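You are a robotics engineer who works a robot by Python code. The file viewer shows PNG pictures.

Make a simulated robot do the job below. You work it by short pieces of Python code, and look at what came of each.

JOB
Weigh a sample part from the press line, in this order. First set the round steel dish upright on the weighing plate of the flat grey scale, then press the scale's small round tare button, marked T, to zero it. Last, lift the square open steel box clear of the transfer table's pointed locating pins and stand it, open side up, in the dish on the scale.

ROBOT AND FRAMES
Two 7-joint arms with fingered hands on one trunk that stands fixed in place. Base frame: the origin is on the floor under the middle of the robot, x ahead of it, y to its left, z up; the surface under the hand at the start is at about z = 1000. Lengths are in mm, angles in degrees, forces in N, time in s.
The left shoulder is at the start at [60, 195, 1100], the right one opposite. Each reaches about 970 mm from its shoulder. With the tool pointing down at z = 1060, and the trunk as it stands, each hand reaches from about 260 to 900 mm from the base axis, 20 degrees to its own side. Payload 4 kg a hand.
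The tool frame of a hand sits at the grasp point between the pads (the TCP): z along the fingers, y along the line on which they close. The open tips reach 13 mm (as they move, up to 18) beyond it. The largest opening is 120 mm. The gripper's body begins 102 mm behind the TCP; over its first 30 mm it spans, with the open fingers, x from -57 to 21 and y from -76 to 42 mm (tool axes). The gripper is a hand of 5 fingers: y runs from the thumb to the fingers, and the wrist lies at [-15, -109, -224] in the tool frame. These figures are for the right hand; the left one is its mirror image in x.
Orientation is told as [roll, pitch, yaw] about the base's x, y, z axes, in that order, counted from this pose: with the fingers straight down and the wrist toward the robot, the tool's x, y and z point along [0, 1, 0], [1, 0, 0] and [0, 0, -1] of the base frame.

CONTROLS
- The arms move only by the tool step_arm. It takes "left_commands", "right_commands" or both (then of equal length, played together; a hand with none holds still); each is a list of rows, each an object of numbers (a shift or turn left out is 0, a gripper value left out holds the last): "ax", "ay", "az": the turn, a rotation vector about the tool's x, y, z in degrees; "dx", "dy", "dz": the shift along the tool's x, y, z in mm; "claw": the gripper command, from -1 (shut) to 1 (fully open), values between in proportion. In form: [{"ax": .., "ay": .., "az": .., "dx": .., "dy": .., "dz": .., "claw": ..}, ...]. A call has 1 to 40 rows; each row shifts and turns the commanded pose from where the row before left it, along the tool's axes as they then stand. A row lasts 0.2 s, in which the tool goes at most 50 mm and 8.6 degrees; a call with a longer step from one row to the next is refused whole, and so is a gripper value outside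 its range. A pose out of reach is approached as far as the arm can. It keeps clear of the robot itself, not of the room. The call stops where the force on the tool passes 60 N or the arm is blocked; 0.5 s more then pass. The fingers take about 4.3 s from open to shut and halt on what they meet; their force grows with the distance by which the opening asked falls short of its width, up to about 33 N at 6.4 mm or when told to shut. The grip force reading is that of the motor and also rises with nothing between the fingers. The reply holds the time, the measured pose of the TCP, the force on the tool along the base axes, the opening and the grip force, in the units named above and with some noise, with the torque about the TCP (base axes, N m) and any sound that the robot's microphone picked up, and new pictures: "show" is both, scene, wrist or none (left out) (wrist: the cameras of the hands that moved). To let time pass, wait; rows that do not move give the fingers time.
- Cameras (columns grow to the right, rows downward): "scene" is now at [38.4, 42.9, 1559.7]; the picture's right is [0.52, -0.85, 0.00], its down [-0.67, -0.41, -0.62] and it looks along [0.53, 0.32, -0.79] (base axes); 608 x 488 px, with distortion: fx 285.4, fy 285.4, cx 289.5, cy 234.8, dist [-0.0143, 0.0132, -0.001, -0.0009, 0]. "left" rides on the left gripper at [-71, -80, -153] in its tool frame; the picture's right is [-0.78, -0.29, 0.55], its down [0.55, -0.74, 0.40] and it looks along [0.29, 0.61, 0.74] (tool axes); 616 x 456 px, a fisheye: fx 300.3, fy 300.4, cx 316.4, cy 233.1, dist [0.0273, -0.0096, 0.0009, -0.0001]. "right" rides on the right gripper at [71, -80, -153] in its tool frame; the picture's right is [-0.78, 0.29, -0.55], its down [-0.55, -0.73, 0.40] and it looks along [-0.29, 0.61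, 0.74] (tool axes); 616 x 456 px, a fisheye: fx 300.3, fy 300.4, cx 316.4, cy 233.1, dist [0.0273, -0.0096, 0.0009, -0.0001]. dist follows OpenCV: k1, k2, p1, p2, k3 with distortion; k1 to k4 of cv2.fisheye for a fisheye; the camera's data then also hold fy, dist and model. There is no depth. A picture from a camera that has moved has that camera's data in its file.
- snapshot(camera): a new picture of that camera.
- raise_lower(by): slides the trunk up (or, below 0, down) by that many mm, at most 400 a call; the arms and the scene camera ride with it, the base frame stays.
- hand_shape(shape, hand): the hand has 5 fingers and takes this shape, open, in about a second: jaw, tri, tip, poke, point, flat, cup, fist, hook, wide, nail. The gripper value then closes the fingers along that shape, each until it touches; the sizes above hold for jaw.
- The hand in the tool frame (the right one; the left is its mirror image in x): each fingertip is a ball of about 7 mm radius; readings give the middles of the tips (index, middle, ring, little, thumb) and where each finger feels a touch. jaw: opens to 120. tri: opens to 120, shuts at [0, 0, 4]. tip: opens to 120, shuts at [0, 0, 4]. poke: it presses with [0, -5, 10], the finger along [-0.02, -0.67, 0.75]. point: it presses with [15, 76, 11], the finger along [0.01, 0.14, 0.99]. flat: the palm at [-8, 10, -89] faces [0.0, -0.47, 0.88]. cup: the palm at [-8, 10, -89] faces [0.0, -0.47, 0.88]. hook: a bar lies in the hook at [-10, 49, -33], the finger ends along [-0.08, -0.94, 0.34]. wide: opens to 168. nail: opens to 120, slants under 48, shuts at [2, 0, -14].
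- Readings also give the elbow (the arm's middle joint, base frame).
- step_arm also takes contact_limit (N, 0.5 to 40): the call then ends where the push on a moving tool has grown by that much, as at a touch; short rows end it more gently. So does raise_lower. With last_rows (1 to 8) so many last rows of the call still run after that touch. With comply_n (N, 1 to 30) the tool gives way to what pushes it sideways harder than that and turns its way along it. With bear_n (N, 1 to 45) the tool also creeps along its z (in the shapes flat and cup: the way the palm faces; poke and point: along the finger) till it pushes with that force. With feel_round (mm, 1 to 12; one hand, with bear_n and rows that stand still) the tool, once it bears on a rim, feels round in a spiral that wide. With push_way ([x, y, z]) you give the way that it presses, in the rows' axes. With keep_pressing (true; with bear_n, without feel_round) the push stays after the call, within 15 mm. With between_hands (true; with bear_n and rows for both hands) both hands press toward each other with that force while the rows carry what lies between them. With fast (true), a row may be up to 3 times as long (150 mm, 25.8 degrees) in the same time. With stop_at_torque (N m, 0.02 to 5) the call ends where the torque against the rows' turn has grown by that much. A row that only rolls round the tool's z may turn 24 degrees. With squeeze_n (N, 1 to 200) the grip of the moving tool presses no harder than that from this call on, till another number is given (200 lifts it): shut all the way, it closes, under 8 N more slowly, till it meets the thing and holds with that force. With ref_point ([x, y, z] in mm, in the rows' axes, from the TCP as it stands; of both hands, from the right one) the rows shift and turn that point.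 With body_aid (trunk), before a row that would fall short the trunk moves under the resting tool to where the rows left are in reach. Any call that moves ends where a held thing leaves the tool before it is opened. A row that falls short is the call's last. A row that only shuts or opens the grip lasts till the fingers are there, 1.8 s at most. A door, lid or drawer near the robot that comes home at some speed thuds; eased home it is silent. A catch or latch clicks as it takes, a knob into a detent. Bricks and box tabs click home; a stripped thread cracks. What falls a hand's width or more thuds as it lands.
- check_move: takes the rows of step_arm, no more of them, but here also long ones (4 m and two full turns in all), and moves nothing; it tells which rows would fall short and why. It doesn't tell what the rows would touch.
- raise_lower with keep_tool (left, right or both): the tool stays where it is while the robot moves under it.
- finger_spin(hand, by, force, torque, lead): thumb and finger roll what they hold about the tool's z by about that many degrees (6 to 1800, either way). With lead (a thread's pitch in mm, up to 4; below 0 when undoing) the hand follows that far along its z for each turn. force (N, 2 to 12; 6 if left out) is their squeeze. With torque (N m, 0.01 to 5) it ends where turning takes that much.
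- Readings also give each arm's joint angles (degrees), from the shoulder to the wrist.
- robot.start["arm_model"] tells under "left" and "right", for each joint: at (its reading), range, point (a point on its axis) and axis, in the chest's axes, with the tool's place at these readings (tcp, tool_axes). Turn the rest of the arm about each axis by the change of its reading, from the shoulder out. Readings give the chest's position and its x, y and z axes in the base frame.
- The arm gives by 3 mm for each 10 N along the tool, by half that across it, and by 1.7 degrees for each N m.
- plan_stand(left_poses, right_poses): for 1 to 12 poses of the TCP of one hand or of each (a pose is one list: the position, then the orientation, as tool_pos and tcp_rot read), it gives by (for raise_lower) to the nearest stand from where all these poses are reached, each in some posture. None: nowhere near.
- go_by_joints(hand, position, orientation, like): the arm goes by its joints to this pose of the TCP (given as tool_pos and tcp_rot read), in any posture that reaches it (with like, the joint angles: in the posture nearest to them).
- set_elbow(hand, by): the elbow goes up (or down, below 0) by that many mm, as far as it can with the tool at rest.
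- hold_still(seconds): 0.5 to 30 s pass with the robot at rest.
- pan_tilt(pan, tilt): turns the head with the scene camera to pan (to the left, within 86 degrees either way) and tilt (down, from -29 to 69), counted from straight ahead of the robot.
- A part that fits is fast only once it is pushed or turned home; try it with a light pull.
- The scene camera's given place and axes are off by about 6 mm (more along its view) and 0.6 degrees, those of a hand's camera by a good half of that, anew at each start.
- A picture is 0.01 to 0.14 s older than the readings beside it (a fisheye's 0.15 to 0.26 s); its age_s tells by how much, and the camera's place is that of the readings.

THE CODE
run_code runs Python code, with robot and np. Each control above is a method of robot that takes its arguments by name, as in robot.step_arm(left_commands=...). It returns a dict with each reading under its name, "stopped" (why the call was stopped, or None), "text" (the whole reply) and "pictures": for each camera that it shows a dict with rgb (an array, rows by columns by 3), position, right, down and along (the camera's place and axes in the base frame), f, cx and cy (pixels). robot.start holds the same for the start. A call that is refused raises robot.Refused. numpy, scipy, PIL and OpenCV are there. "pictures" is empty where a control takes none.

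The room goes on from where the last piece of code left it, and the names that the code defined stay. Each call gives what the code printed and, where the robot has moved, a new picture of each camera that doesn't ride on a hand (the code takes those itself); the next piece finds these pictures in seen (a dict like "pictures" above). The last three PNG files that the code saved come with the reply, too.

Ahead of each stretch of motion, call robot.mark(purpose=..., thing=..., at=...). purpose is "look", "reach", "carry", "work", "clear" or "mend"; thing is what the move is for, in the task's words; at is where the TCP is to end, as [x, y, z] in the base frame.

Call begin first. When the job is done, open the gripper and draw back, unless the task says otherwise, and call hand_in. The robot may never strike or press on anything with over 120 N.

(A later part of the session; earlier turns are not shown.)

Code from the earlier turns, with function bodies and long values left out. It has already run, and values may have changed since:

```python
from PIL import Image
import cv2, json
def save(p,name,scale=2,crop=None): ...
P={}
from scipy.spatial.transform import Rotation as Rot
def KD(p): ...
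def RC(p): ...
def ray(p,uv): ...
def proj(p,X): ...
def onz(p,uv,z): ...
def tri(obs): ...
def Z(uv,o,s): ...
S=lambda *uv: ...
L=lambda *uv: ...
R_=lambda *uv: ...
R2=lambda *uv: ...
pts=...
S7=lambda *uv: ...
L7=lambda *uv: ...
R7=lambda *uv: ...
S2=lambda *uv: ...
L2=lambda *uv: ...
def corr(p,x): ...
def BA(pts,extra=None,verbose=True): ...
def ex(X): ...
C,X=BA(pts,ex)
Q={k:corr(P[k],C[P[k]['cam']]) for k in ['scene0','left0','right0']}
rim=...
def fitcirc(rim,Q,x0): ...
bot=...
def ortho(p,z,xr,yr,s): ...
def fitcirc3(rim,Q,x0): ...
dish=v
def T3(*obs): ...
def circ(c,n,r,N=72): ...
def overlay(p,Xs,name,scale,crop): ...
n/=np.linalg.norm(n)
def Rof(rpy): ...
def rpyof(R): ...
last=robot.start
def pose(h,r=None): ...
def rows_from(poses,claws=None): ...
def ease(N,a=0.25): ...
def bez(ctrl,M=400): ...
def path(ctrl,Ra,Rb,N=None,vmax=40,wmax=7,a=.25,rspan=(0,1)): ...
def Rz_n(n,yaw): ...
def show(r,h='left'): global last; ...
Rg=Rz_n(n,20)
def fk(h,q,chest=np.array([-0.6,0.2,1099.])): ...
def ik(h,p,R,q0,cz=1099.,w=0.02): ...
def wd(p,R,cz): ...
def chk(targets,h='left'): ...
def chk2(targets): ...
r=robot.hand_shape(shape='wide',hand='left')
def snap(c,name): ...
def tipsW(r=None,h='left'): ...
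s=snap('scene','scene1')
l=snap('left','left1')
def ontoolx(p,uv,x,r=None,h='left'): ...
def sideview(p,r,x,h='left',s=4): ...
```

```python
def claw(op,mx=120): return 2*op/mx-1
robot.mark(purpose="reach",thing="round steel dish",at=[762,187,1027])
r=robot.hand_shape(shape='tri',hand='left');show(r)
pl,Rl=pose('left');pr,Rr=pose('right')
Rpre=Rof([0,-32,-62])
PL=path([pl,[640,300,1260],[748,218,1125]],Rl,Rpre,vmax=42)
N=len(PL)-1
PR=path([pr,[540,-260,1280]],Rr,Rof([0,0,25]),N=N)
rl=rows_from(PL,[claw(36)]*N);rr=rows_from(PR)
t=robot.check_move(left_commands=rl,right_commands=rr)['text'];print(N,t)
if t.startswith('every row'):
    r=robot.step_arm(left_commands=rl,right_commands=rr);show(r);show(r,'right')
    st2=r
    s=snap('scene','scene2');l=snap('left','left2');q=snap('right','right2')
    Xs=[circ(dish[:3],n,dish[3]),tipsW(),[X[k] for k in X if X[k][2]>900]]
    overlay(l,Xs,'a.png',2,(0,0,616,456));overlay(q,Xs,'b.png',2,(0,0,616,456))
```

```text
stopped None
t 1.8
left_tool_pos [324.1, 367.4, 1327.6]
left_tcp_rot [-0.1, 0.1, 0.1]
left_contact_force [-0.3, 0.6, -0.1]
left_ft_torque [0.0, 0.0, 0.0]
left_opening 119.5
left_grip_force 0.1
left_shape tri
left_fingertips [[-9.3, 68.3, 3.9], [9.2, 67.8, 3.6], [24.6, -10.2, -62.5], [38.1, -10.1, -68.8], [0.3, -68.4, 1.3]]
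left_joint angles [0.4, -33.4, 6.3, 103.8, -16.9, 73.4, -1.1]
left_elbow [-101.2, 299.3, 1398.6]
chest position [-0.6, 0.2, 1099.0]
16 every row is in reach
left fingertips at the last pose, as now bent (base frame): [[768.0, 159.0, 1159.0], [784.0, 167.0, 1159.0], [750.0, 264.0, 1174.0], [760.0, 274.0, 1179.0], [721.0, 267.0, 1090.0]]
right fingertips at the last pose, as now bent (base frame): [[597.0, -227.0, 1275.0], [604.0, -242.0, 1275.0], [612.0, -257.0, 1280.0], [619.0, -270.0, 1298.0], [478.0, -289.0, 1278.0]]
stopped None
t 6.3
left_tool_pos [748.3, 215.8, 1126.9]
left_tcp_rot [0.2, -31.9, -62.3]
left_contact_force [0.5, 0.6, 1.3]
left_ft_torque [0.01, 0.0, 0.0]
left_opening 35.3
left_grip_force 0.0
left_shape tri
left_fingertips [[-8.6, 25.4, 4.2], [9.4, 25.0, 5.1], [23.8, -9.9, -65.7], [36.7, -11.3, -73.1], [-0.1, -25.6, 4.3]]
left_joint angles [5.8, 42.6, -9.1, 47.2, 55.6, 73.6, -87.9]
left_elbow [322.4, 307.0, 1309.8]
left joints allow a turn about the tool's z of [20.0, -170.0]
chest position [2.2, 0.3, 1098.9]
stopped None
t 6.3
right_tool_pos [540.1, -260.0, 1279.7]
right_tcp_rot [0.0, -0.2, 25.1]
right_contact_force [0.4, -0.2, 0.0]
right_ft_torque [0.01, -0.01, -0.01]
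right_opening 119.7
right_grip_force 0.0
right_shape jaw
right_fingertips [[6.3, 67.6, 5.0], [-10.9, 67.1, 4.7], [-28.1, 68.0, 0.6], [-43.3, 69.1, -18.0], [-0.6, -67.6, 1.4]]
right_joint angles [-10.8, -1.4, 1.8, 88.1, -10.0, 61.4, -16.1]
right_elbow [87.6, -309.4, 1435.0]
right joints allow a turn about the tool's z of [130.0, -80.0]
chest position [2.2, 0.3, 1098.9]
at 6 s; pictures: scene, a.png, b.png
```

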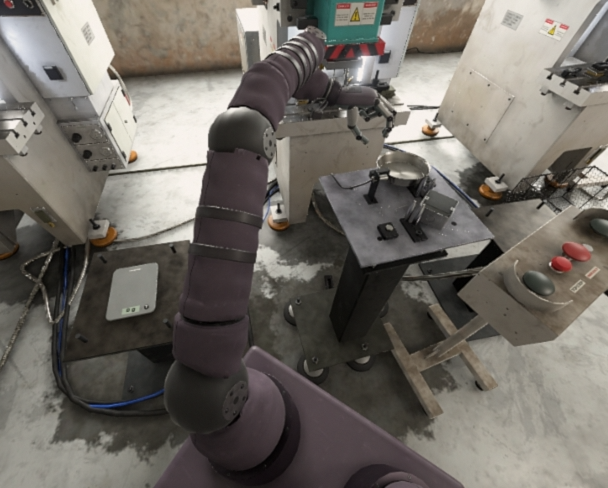

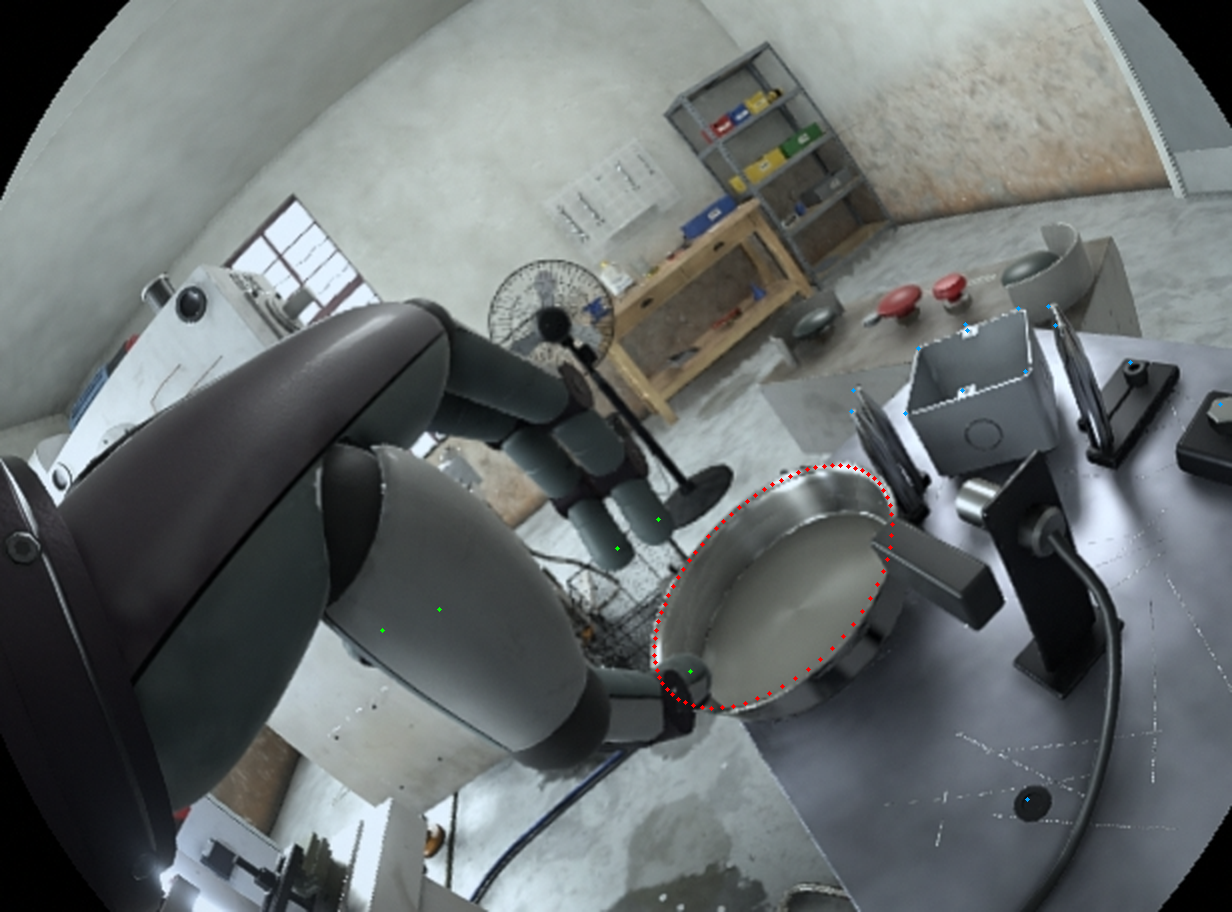

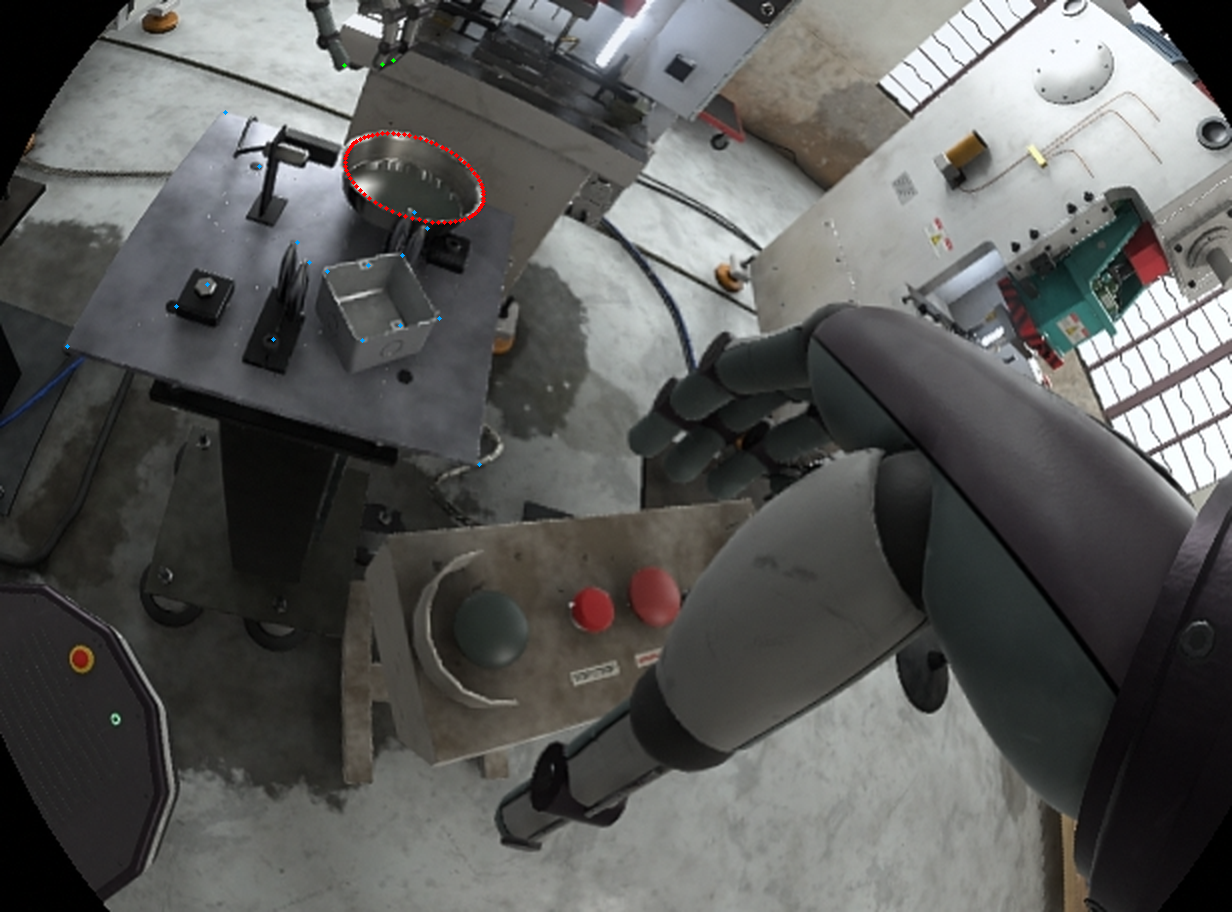

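```python
save(P['left2'],'a.png',7,(310,220,470,375))
save(P['right2'],'b.png',7,(130,0,270,150))
Image.fromarray(sideview(Q['scene2'],st2,-5)).save('c.png')
```

```text
at 6 s; pictures: a.png, b.png, c.png
```

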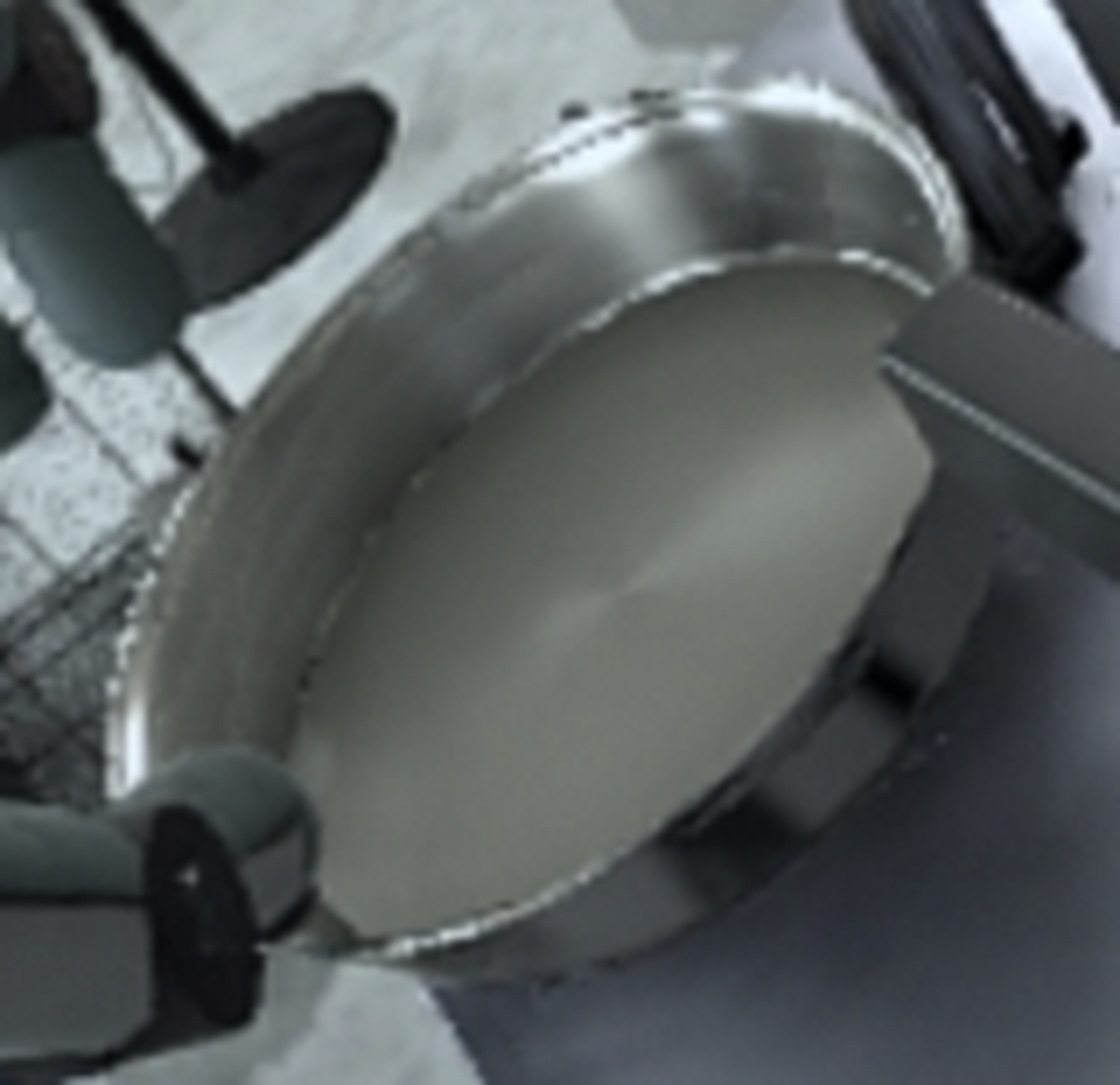

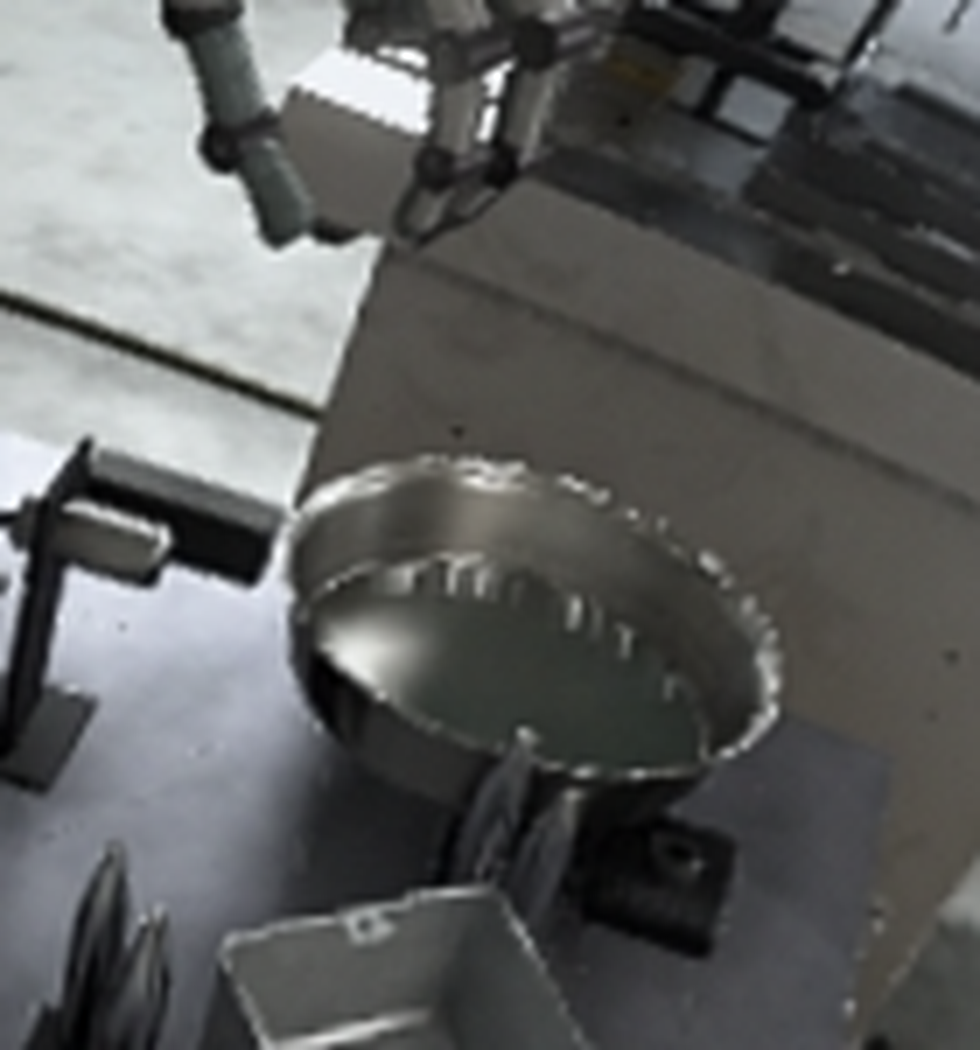

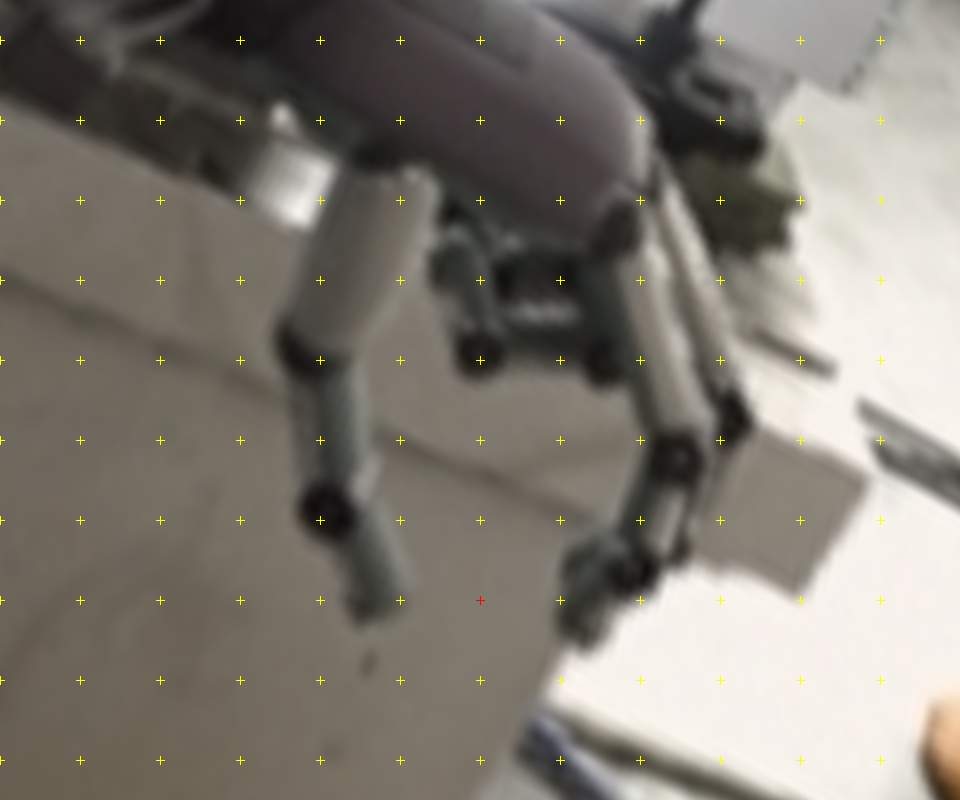

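```python
save(P['left2'],'a.png',7,(415,140,616,260))
save(P['right2'],'b.png',6,(25,45,270,240))
save(P['left2'],'c.png',5,(430,210,616,456))
```

```text
at 6 s; pictures: a.png, b.png, c.png
```

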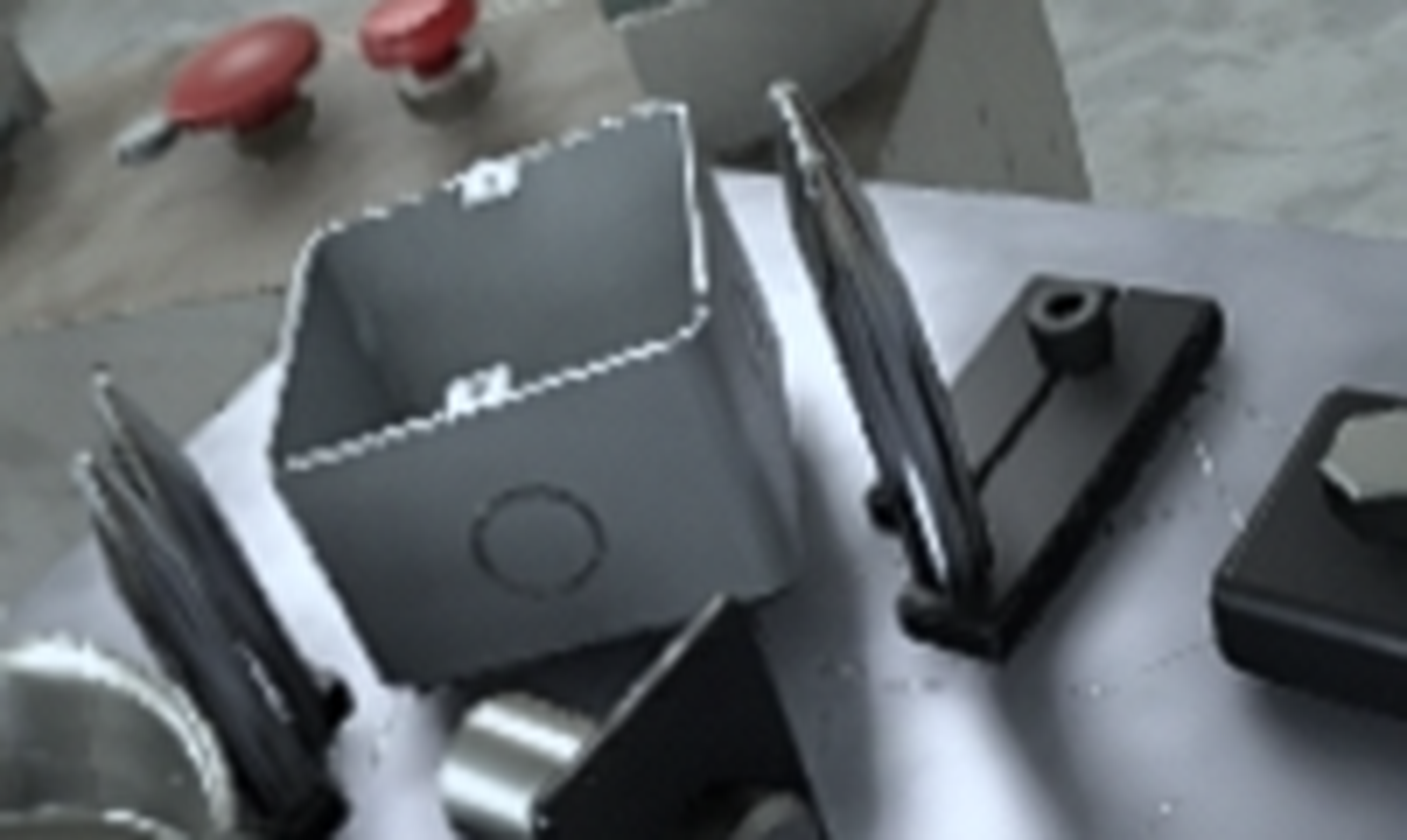

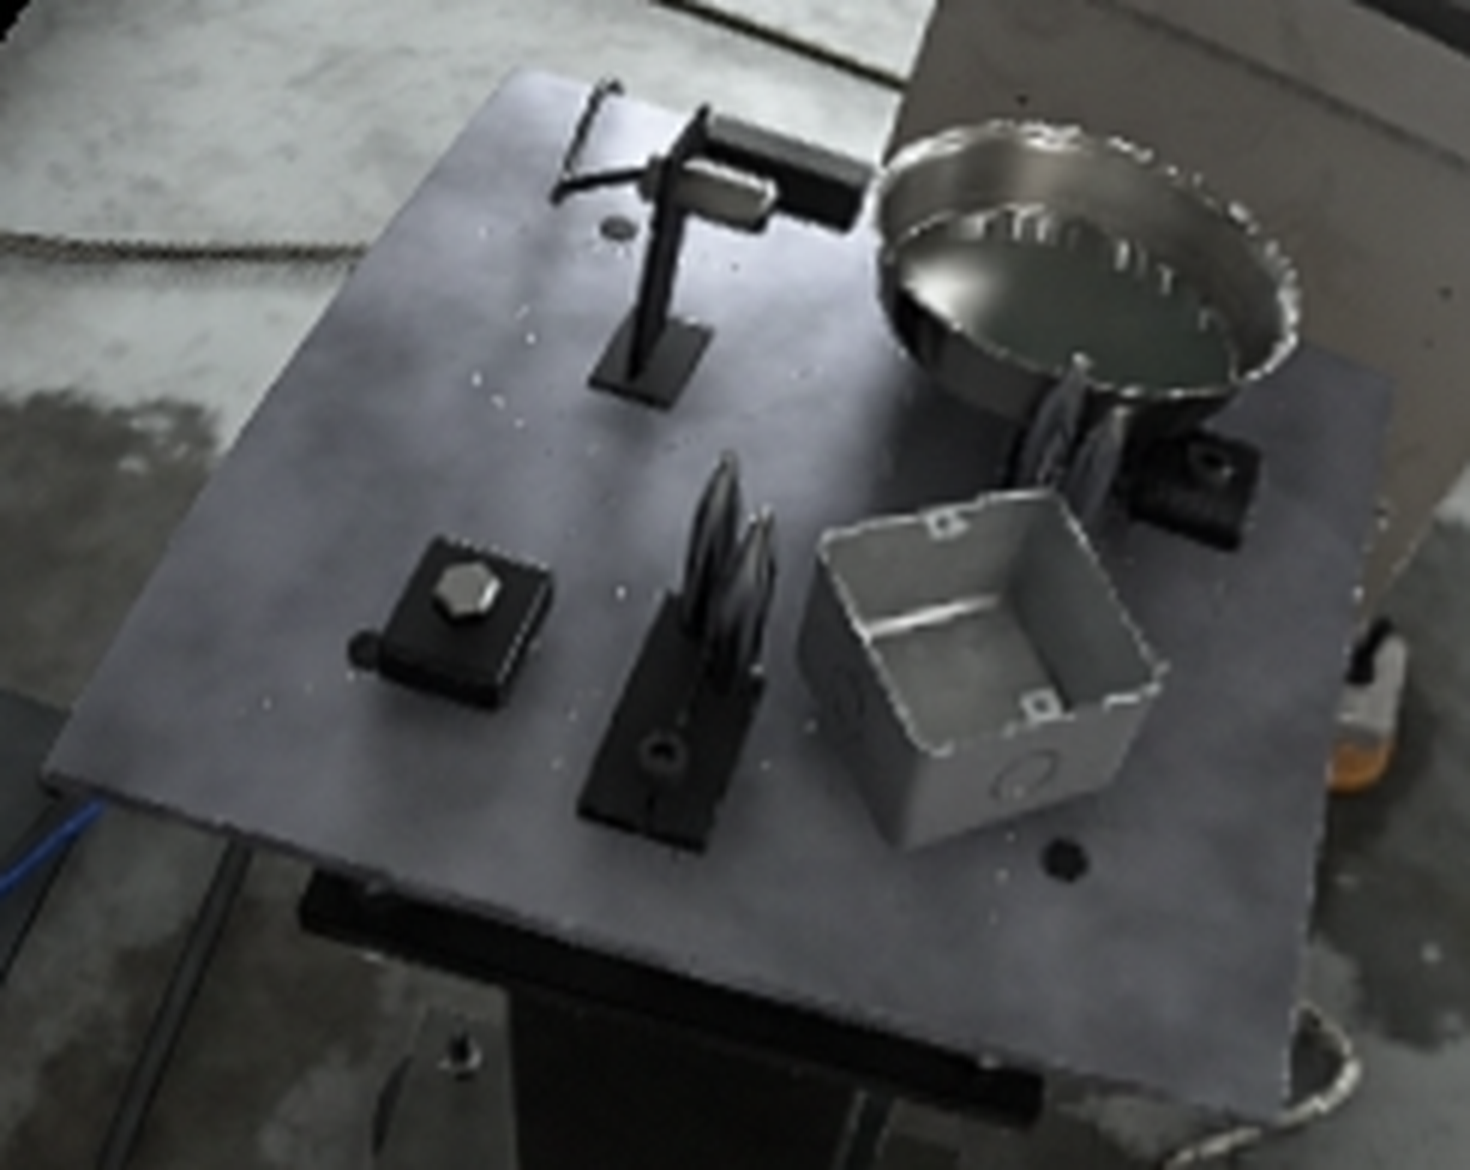

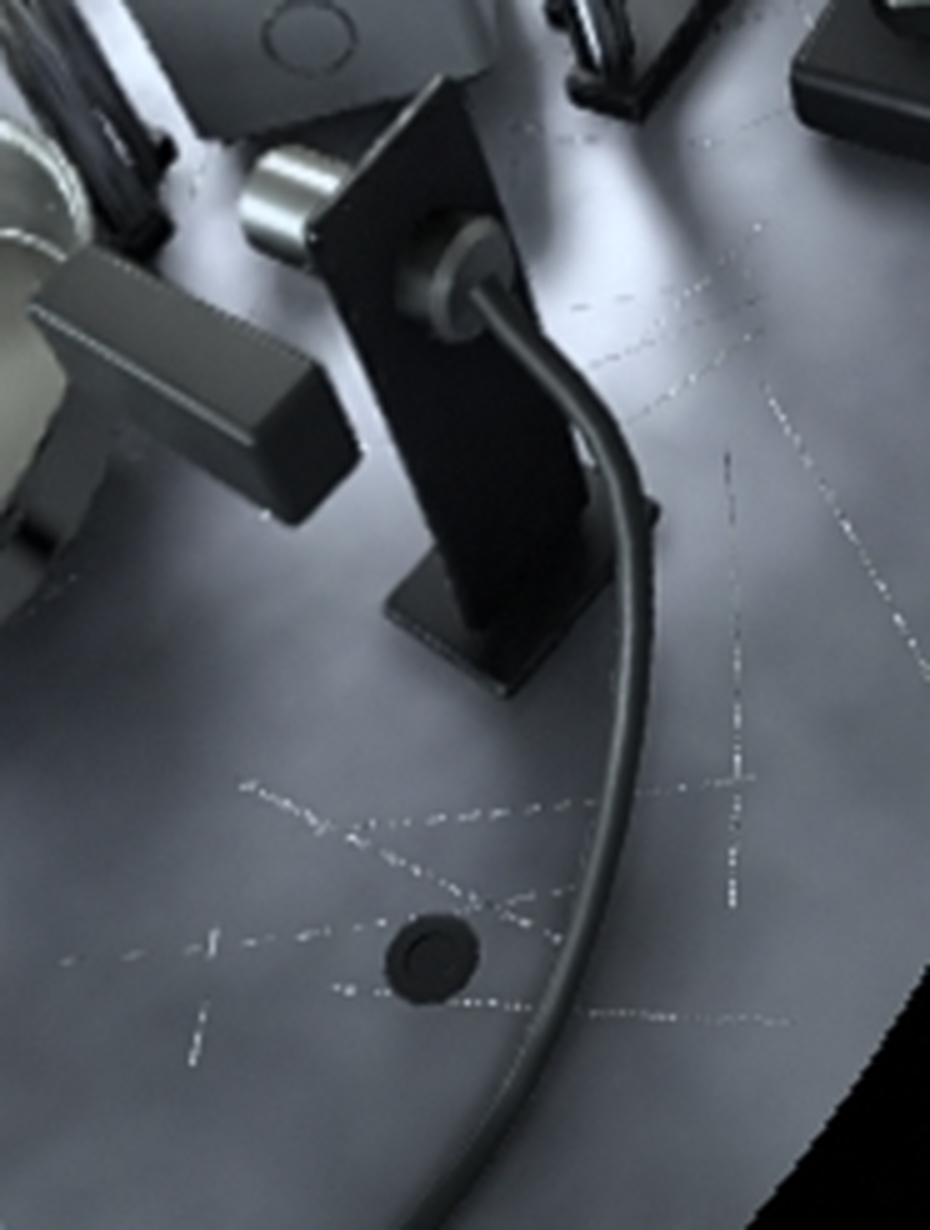

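```python
La=lambda *uv:(P['left2'],Z(uv,(415,140),7))
Lc=lambda *uv:(P['left2'],Z(uv,(430,210),5))
Ld=lambda *uv:(P['left2'],Z(uv,(310,220),7))
Rb=lambda *uv:(P['right2'],Z(uv,(25,45),6))
Rf=lambda *uv:(P['right2'],Z(uv,(0,0),2))
add={'tab_farleft':[Rb(517,66)],'tab_nearleft':[Rb(42,768)],'tab_nearright':[Rb(1281,1118)],
'hole1':[Rb(369,650)],'hole2':[Rb(618,229),Lc(432,958)],'hex':[Rb(466,588),La(1390,455)],
'box_A':[Rb(1050,493),La(278,462)],'box_B':[Rb(1160,680),La(317,237)],'box_C':[Rb(928,748),La(680,106)],'box_D':[Rb(821,541),La(702,327)],
'ear1':[Rb(944,522),La(480,390)],'ear2':[Rb(1042,705),La(489,182)],
'pin1':[Rb(728,455),La(809,155)],'pin2':[Rb(766,514),La(781,90)],'pin3':[Rb(1080,361),La(83,462)],'pin4':[Rb(1120,408),La(101,378)],
'screw':[Rb(661,751),La(1066,303)],'estop':[Rf(81,659)],'nut2':[Rf(166,575)],'nut3':[Rf(280,604)],'nut1':[Rf(204,441)]}
for k in add: pts[k]=pts[k]+add[k]
pts.pop('foot_top',None)
pts['dishc']=[R_(512,350),Ld(615,595)]
C,X=BA(pts,ex)
for k in P: Q[k]=corr(P[k],C[P[k]['cam']])
rim['left2']=[Ld(*u)[1] for u in [(115,780),(122,660),(170,530),(250,415),(350,300),(450,210),(560,140),(680,98),(780,88),(860,112),(920,165),(955,240),(925,490),(850,635),(750,750),(660,835),(570,887),(480,925),(400,946)]]
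rim['right2']=[Rb(*u)[1] for u in [(875,190),(900,157),(950,132),(1020,124),(1100,137),(1170,168),(1240,212),(1285,275),(1292,320),(1265,370),(1210,393),(1140,395),(1020,368),(960,332),(905,280)]]
v,r=fitcirc3(rim,Q,dish);print(np.round(v,3).tolist(),r);dish=v;n=np.array([v[4],v[5],1]);n/=np.linalg.norm(n)
bot['left2']=[Ld(*u)[1] for u in [(298,730),(320,630),(370,540),(470,415),(590,322),(680,272),(770,251),(850,256),(920,285)]]
bot['right2']=[Rb(*u)[1] for u in [(895,245),(940,218),(1020,207),(1232,365)]]
v2,r=fitcirc3(bot,Q,[790,130,1010,65,v[4],v[5]]);print(np.round(v2,3).tolist(),r)
```

```text
scene [-6.58, -4.05, 10.09, 0.72, 0.21, -0.35]
left [-0.89, 2.07, 4.23, 0.04, 0.11, 0.19]
right [1.93, 2.36, 4.89, 0.05, 0.09, 0.35]
tab_farleft [663.2 327.8 998.9] [[0.6, -0.1], [0.3, -0.2], [-0.7, -0.1], [0.2, -0.1]]
tab_nearleft [437.5  96.7 999. ] [[0.1, -0.7], [-0.5, 0.5], [0.5, 0.6], [0.0, -0.1]]
tab_nearright [ 695.9 -153.1  999. ] [[-0.2, -0.3], [0.2, -0.4], [-0.1, 0.2]]
hole1 [535.1  89.5 999.5] [[-0.3, 0.3], [0.2, 0.2], [0.1, -0.1], [0.2, -0.1]]
hole2 [667.6 226.  999.8] [[0.7, -0.1], [0.5, 0.9], [-0.0, 0.2], [0.2, -0.2], [-0.1, 0.1]]
hex [ 561.    81.  1022.1] [[-0.4, 0.6], [0.1, 0.2], [-0.1, -0.1], [-0.2, -0.2], [-0.5, -0.2]]
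box_A [ 717.2   30.7 1049.3] [[0.6, -0.4], [-0.7, -0.9], [-0.1, 1.1], [-0.4, -0.0], [-0.0, 0.5]]
box_B [ 712.   -39.8 1049.4] [[0.0, -0.1], [-0.2, -0.5], [-0.0, -0.1], [-0.2, 0.3], [0.2, 0.2]]
box_C [ 641.2  -33.7 1048.7] [[-0.1, 0.5], [0.5, -0.6], [-1.0, -0.4], [-0.2, 0.2], [-0.5, -0.4]]
box_D [ 646.9   37.2 1049.2] [[-0.3, 0.6], [-0.1, 0.1], [-0.1, -0.0], [0.1, 0.0], [-0.2, -0.2]]
ear1 [ 682.6   31.  1049.2] [[-0.4, 0.1], [0.2, 0.3], [0.1, -0.2], [0.0, 0.1], [-0.1, -0.1]]
ear2 [ 677.2  -33.9 1049. ] [[0.1, 0.2], [-0.0, -0.1], [-0.1, -0.4], [0.2, -0.0], [0.3, -0.2]]
pin1 [ 622.6   53.1 1076. ] [[0.0, 0.1], [0.5, 0.3], [-0.1, -0.2], [0.4, -0.1], [0.1, -0.0]]
pin2 [ 622.9   31.8 1075.5] [[-0.5, -0.3], [-0.1, 0.2], [0.4, 0.2], [-0.1, -0.0], [-0.1, -0.0]]
pin3 [ 734.5   54.6 1075.2] [[-0.2, -0.8], [-0.3, -0.3], [-0.2, 0.3], [0.5, -0.0], [0.3, -0.1]]
pin4 [ 734.4   33.6 1076.2] [[0.6, -0.8], [-0.1, -0.0], [-0.4, 0.9], [-0.1, 0.1], [-0.2, 0.3]]
screw [ 591.8   13.5 1015.4] [[-0.2, 0.5], [-0.0, 0.2], [0.2, -0.2], [0.3, -0.2], [0.2, -0.2]]
T [155.2 741.2 559. ] [[-0.1, 0.2], [-0.1, -0.2]]
logo [240.4 908.4 559. ] [[0.5, 0.1], [-0.3, 0.3]]
sc_farright [311.  859.2 559. ] [[-0.3, 0.2], [-0.0, -0.3]]
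sc_nearright [163.  706.3 558.9] [[-0.1, -0.5], [0.3, 0.1]]
peg_top [152.  618.5 598.8] [[-0.1, -0.0], [0.0, -0.1]]
stand_nr [149.  534.  549.8] [[-0.0, 0.0], [0.0, -0.0]]
bolt1 [445.3 842.5   3.1] [[0.5, 0.2], [-0.3, 0.1], [-0.2, 0.1]]
bolt2 [149.9 563.1  10.8] [[-0.1, -0.0], [0.0, 0.1]]
nut1 [656.1 366.5 131.8] [[-0.1, 0.3], [0.0, -0.4], [-0.2, -0.1], [0.0, -0.0]]
nut2 [441.3 145.7 127.6] [[-0.3, -0.3], [-0.0, 0.2], [0.4, 0.1], [-0.0, 0.1]]
nut3 [620.1 -31.9 135.7] [[0.4, 0.1], [0.1, 0.4], [0.1, -0.3]]
estop [215.   65.5 247.9] [[-0.2, 0.2], [0.3, 0.2], [0.0, -0.1]]
dishc [ 788.8  123.6 1015.5] [[0.4, -0.8], [0.5, 0.1]]
[789.803, 126.034, 1045.064, 73.704, 0.065, 0.068] [ 1.1 -0.9 -0.4 -1.3 -3.4 -3.5 -1.  -0.5 -0.1 -1.4 -0.1 -2.3  0.8  0.7 -0.9 -1.7 -1.4 -0.6 -1.  -3.7  1.4 -0.3 -1.8 -0.7  0.3  0.  -1.3 -2.5  1.2 -0.2  0.1
 -0.   0.3  0.4  0.7  1.1  0.4 -0.  -0.9 -0.7  1.7  2.5  3.1  0.6  0.5  1.6  1.9  0.7  0.5 -0.4 -0.9 -0.9 -0.4  0.5  0.3  1.4  0.7  0.4  0.3  1.   0.3  0.3
  1.1  1.5 -0.8  1.4 -0.2 -0.6  0.7  1.3  1.2  2.7  0.7 -0.6]
[787.624, 123.497, 1016.995, 63.658, 0.071, 0.086] [-0.5 -1.6  2.4  2.7  2.5  0.2  0.6  0.8 -0.7 -5.3 -2.8  0.6 -0.7  0.   1.6  0.6  0.3 -0.6  0.5 -0.1 -0.7 -0.7  0.7  0.   1.9 -1.6]
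at 6 s; pictures: none, as the robot has not moved
```

```python
def Rx(a): return Rot.from_rotvec([np.radians(a),0,0]).as_matrix()
Rd=Rz_n(n,-62)
# pitch: fingers lean toward +y of the tool
Rgr=Rd@Rx(-30)
pg=dish[:3]-Rd[:,1]*69-n*11
print(pg,rpyof(Rgr),Rgr[:,2])
def go(ctrl,Rb,cl=None,vmax=40,a=.25,N=None,rspan=(0,1),wmax=7,check=True,**kw):
    p,R=pose('left');PL=path([p]+[np.array(c,float) for c in ctrl],R,Rb,N=N,vmax=vmax,a=a,rspan=rspan,wmax=wmax);N=len(PL)-1
    cls=cl(N) if callable(cl) else [cl]*N
    rows=rows_from(PL,cls)
    if check:
        t=robot.check_move(left_commands=rows)['text']
        if not t.startswith('every row'): print('NOT MOVED',t);return None
    r=robot.step_arm(left_commands=rows,**kw);print('rows',N);show(r);return r
assert Rgr[1,2]<-0.3
robot.mark(purpose="reach",thing="round steel dish",at=[float(x) for x in pg])
r=go([pg],Rgr,vmax=20,a=.35);st3=r
s=snap('scene','scene3');l=snap('left','left3');q=snap('right','right3')
Xs=[circ(dish[:3],n,dish[3]),tipsW(),circ(dish[:3]-n*29,n,63)]
overlay(l,Xs,'a.png',3,(230,120,616,456));overlay(q,Xs,'b.png',7,(130,0,270,150))
```

```text
[ 756.6  186.1 1032.1] [ -6.  -31.5 -58.9] [ 0.2 -0.5 -0.8]
rows 8
stopped None
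t 8.4
left_tool_pos [755.6, 186.4, 1031.3]
left_tcp_rot [-6.2, -31.5, -58.6]
left_contact_force [-0.5, 0.2, 0.2]
left_ft_torque [-0.01, -0.02, -0.02]
left_opening 35.3
left_grip_force 0.1
left_shape tri
left_fingertips [[-8.6, 25.4, 4.2], [9.4, 25.0, 5.1], [23.8, -9.9, -65.7], [36.7, -11.3, -73.1], [-0.1, -25.6, 4.3]]
left_joint angles [7.6, 49.6, -6.7, 50.6, 57.3, 69.1, -91.6]
left_elbow [346.7, 303.1, 1273.0]
left joints allow a turn about the tool's z of [30.0, -170.0]
chest position [2.4, 0.3, 1098.9]
at 8 s; pictures: scene, a.png, b.png
```

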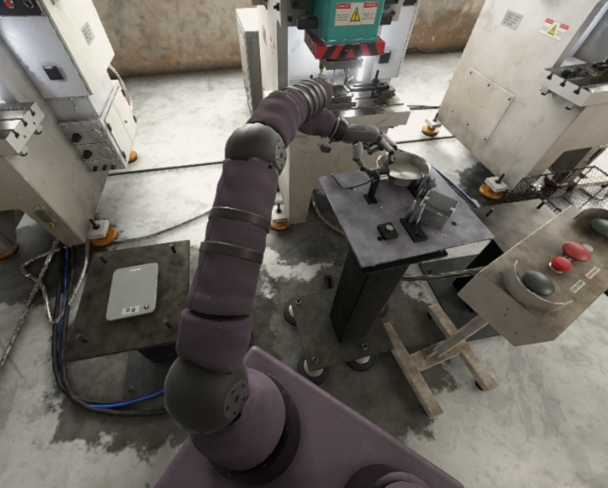

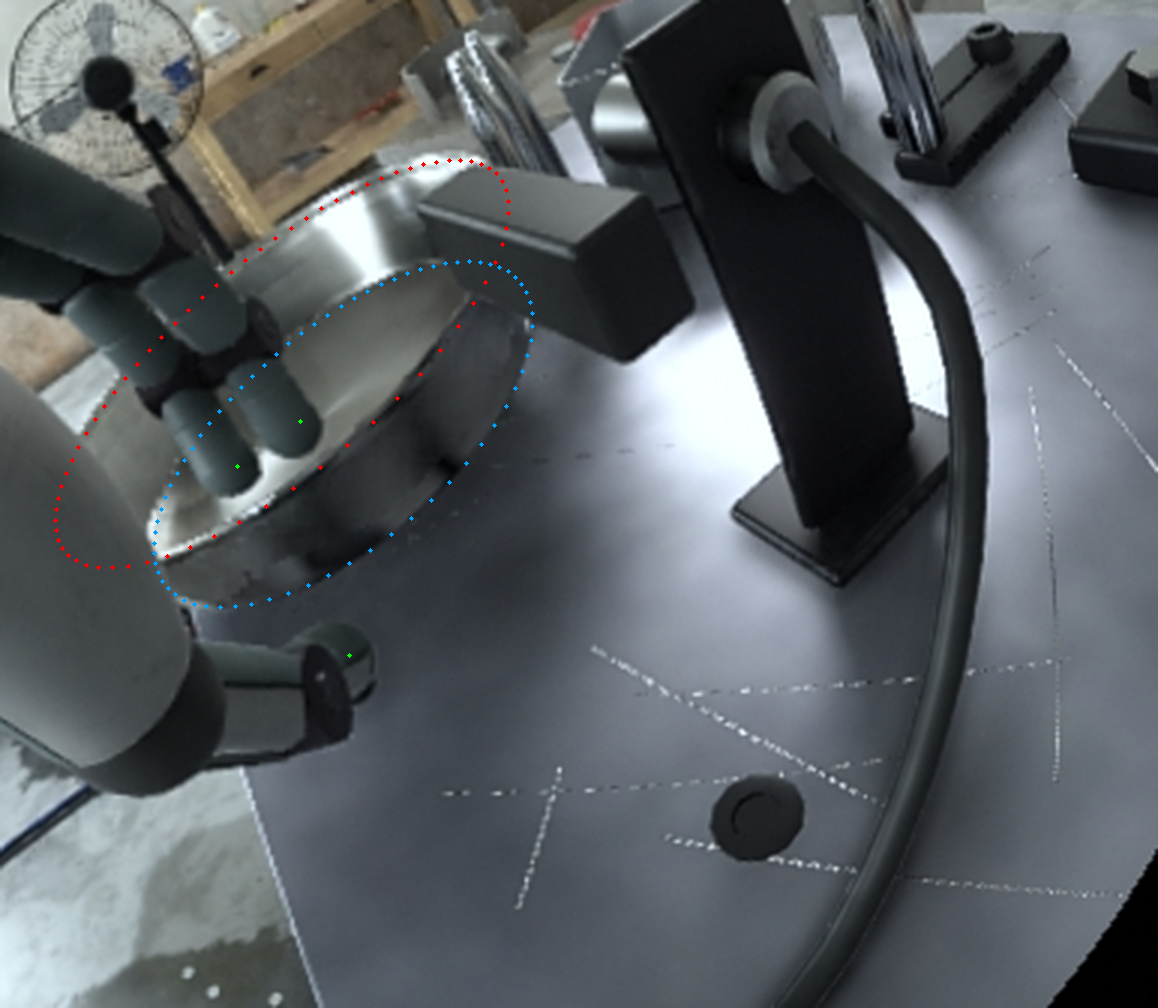

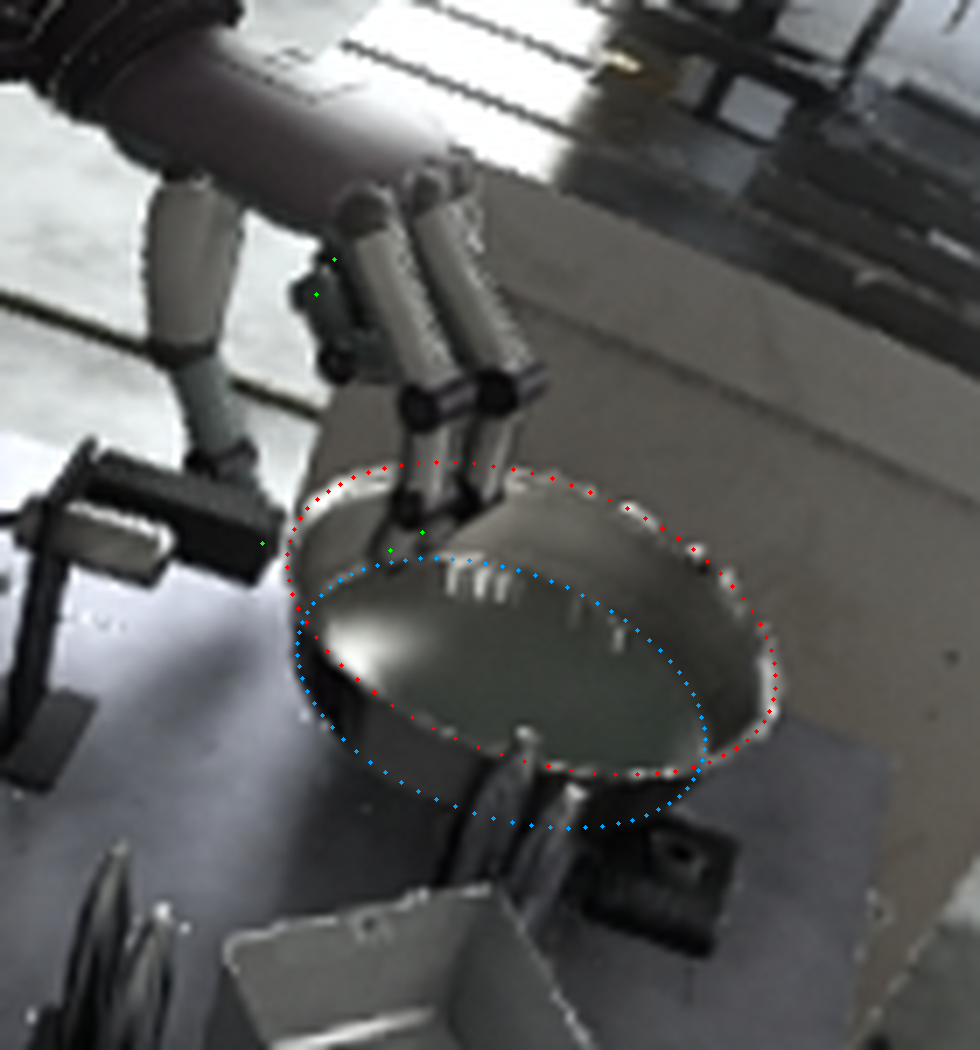

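```python
r=robot.step_arm(left_commands=[dict(dy=1.0,dx=0.5,claw=-1),dict(claw=-1),dict(claw=-1)]);show(r);st4=r
print([l_ for l_ in r['text'].split('\n') if not l_.startswith(('left','right'))])
s=snap('scene','scene4');l=snap('left','left4');q=snap('right','right4')
Xs=[circ(dish[:3],n,dish[3]),tipsW(),circ(dish[:3]-n*29,n,63)]
overlay(l,Xs,'a.png',4,(230,140,480,400));overlay(q,Xs,'b.png',7,(130,0,270,150))
```

```text
stopped None
t 9.5
left_tool_pos [756.4, 184.5, 1031.4]
left_tcp_rot [-6.2, -31.5, -58.6]
left_contact_force [0.8, -1.0, 0.1]
left_mean force [-0.15, 0.27, -0.39]
left_ft_torque [-0.02, -0.02, 0.02]
left_opening 7.8
left_grip_force 0.0
left_shape tri
left_fingertips [[-7.9, 11.7, 5.2], [9.1, 9.3, 4.6], [23.8, -9.9, -65.7], [36.7, -11.3, -73.1], [-0.1, -12.5, 3.9]]
left_joint angles [7.5, 49.7, -6.7, 50.4, 57.3, 69.0, -91.4]
left_elbow [350.2, 302.8, 1273.6]
left joints allow a turn about the tool's z of [30.0, -170.0]
chest position [2.4, 0.3, 1098.9]
['t: 9.5', 'trunk travel left (down, up): [-522.0, 68.0]', 'chest position: [2.4, 0.3, 1098.9]', 'chest axes: [[1.0, 0.0, -0.0022], [0.0, 1.0, -0.0001], [0.0022, 0.0001, 1.0]]', 'head pan, tilt: [31.6, 51.7]']
at 10 s; pictures: scene, a.png, b.png
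```

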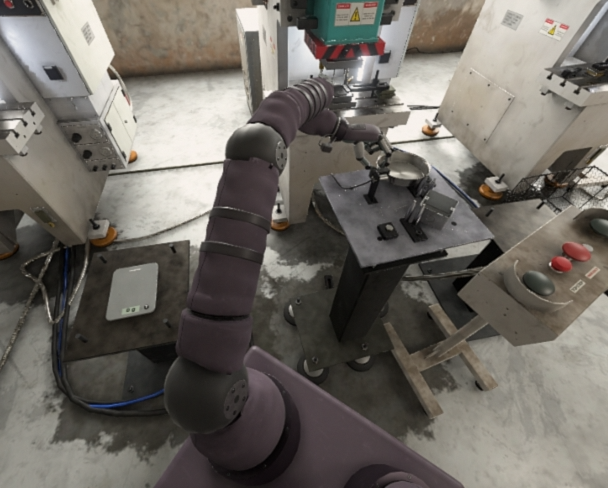

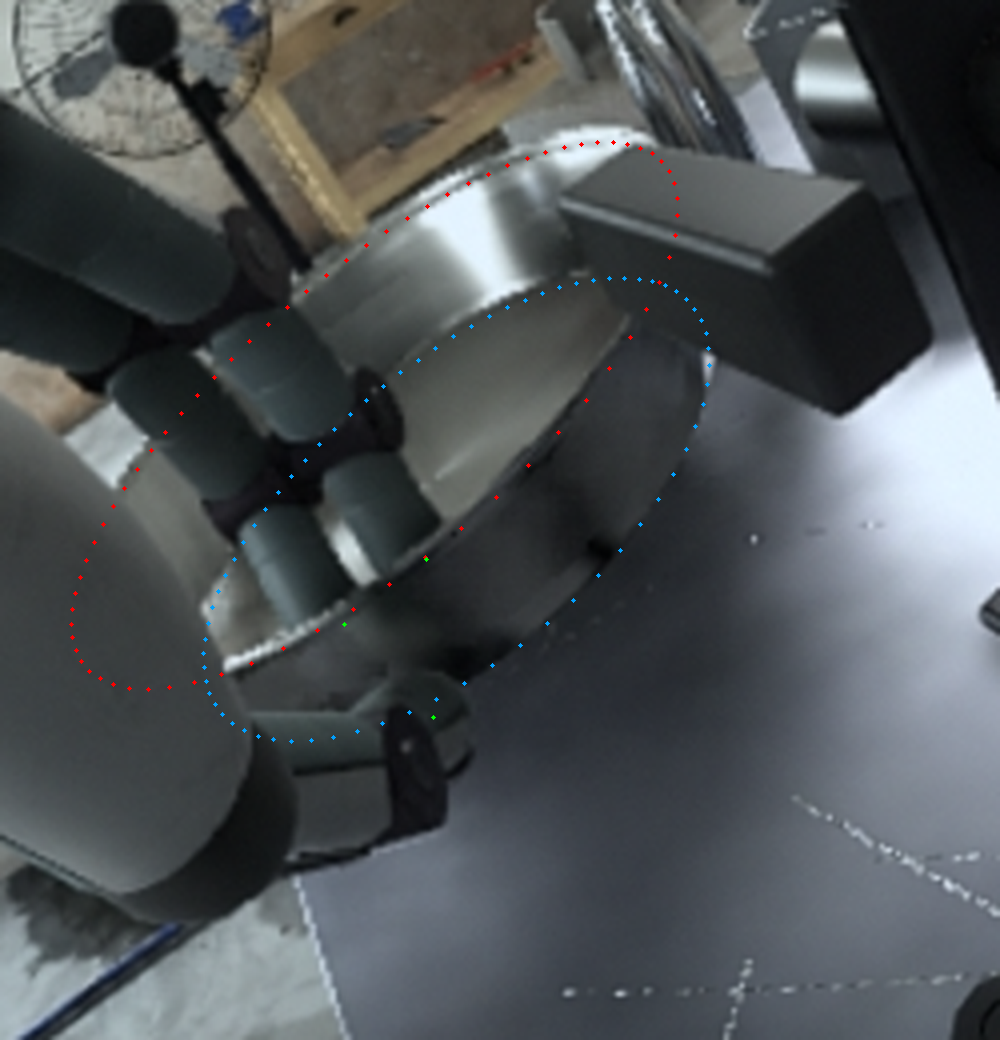

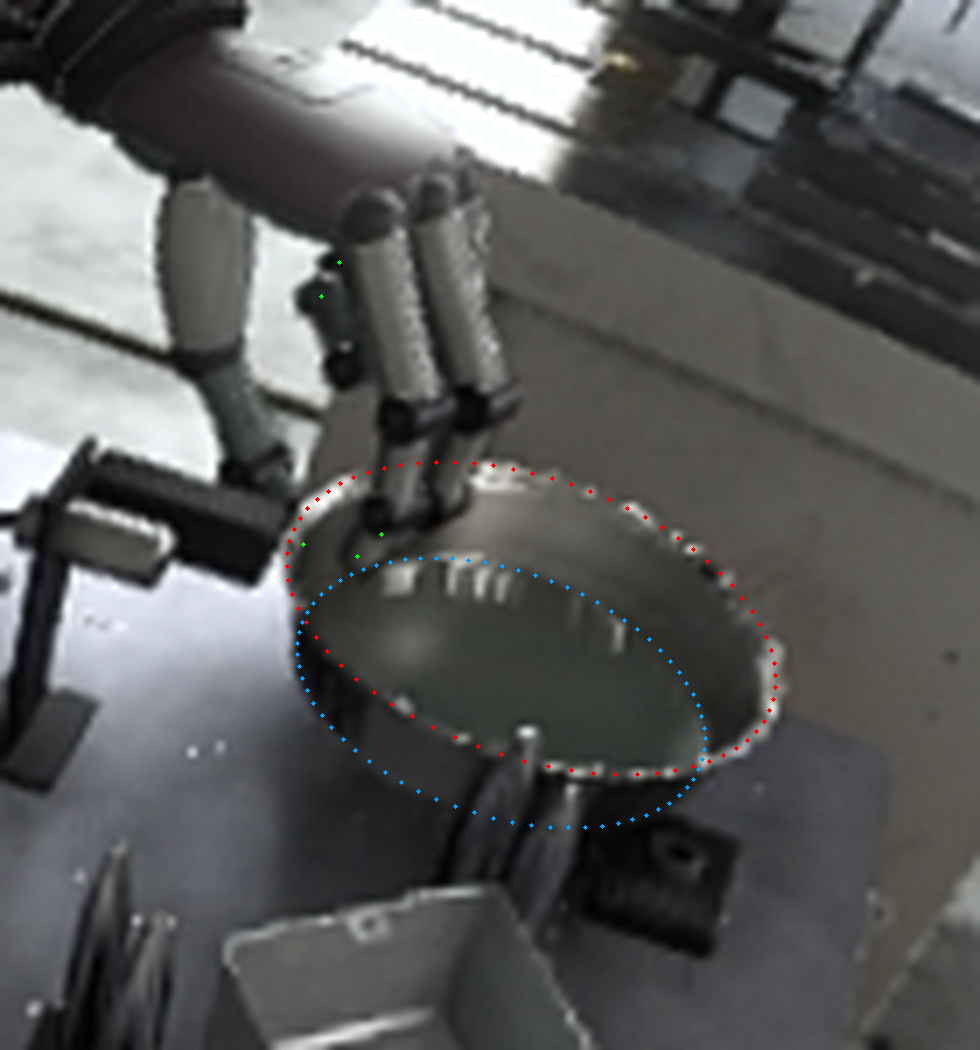

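```python
r=robot.snapshot(camera='left');print(r['text'])
s=snap('scene','scene4');l=snap('left','left4');q=snap('right','right4')
overlay(l,Xs,'a.png',4,(230,140,480,400));overlay(q,Xs,'b.png',7,(130,0,270,150))
```

```text
taken
at 10 s; pictures: a.png, b.png
```

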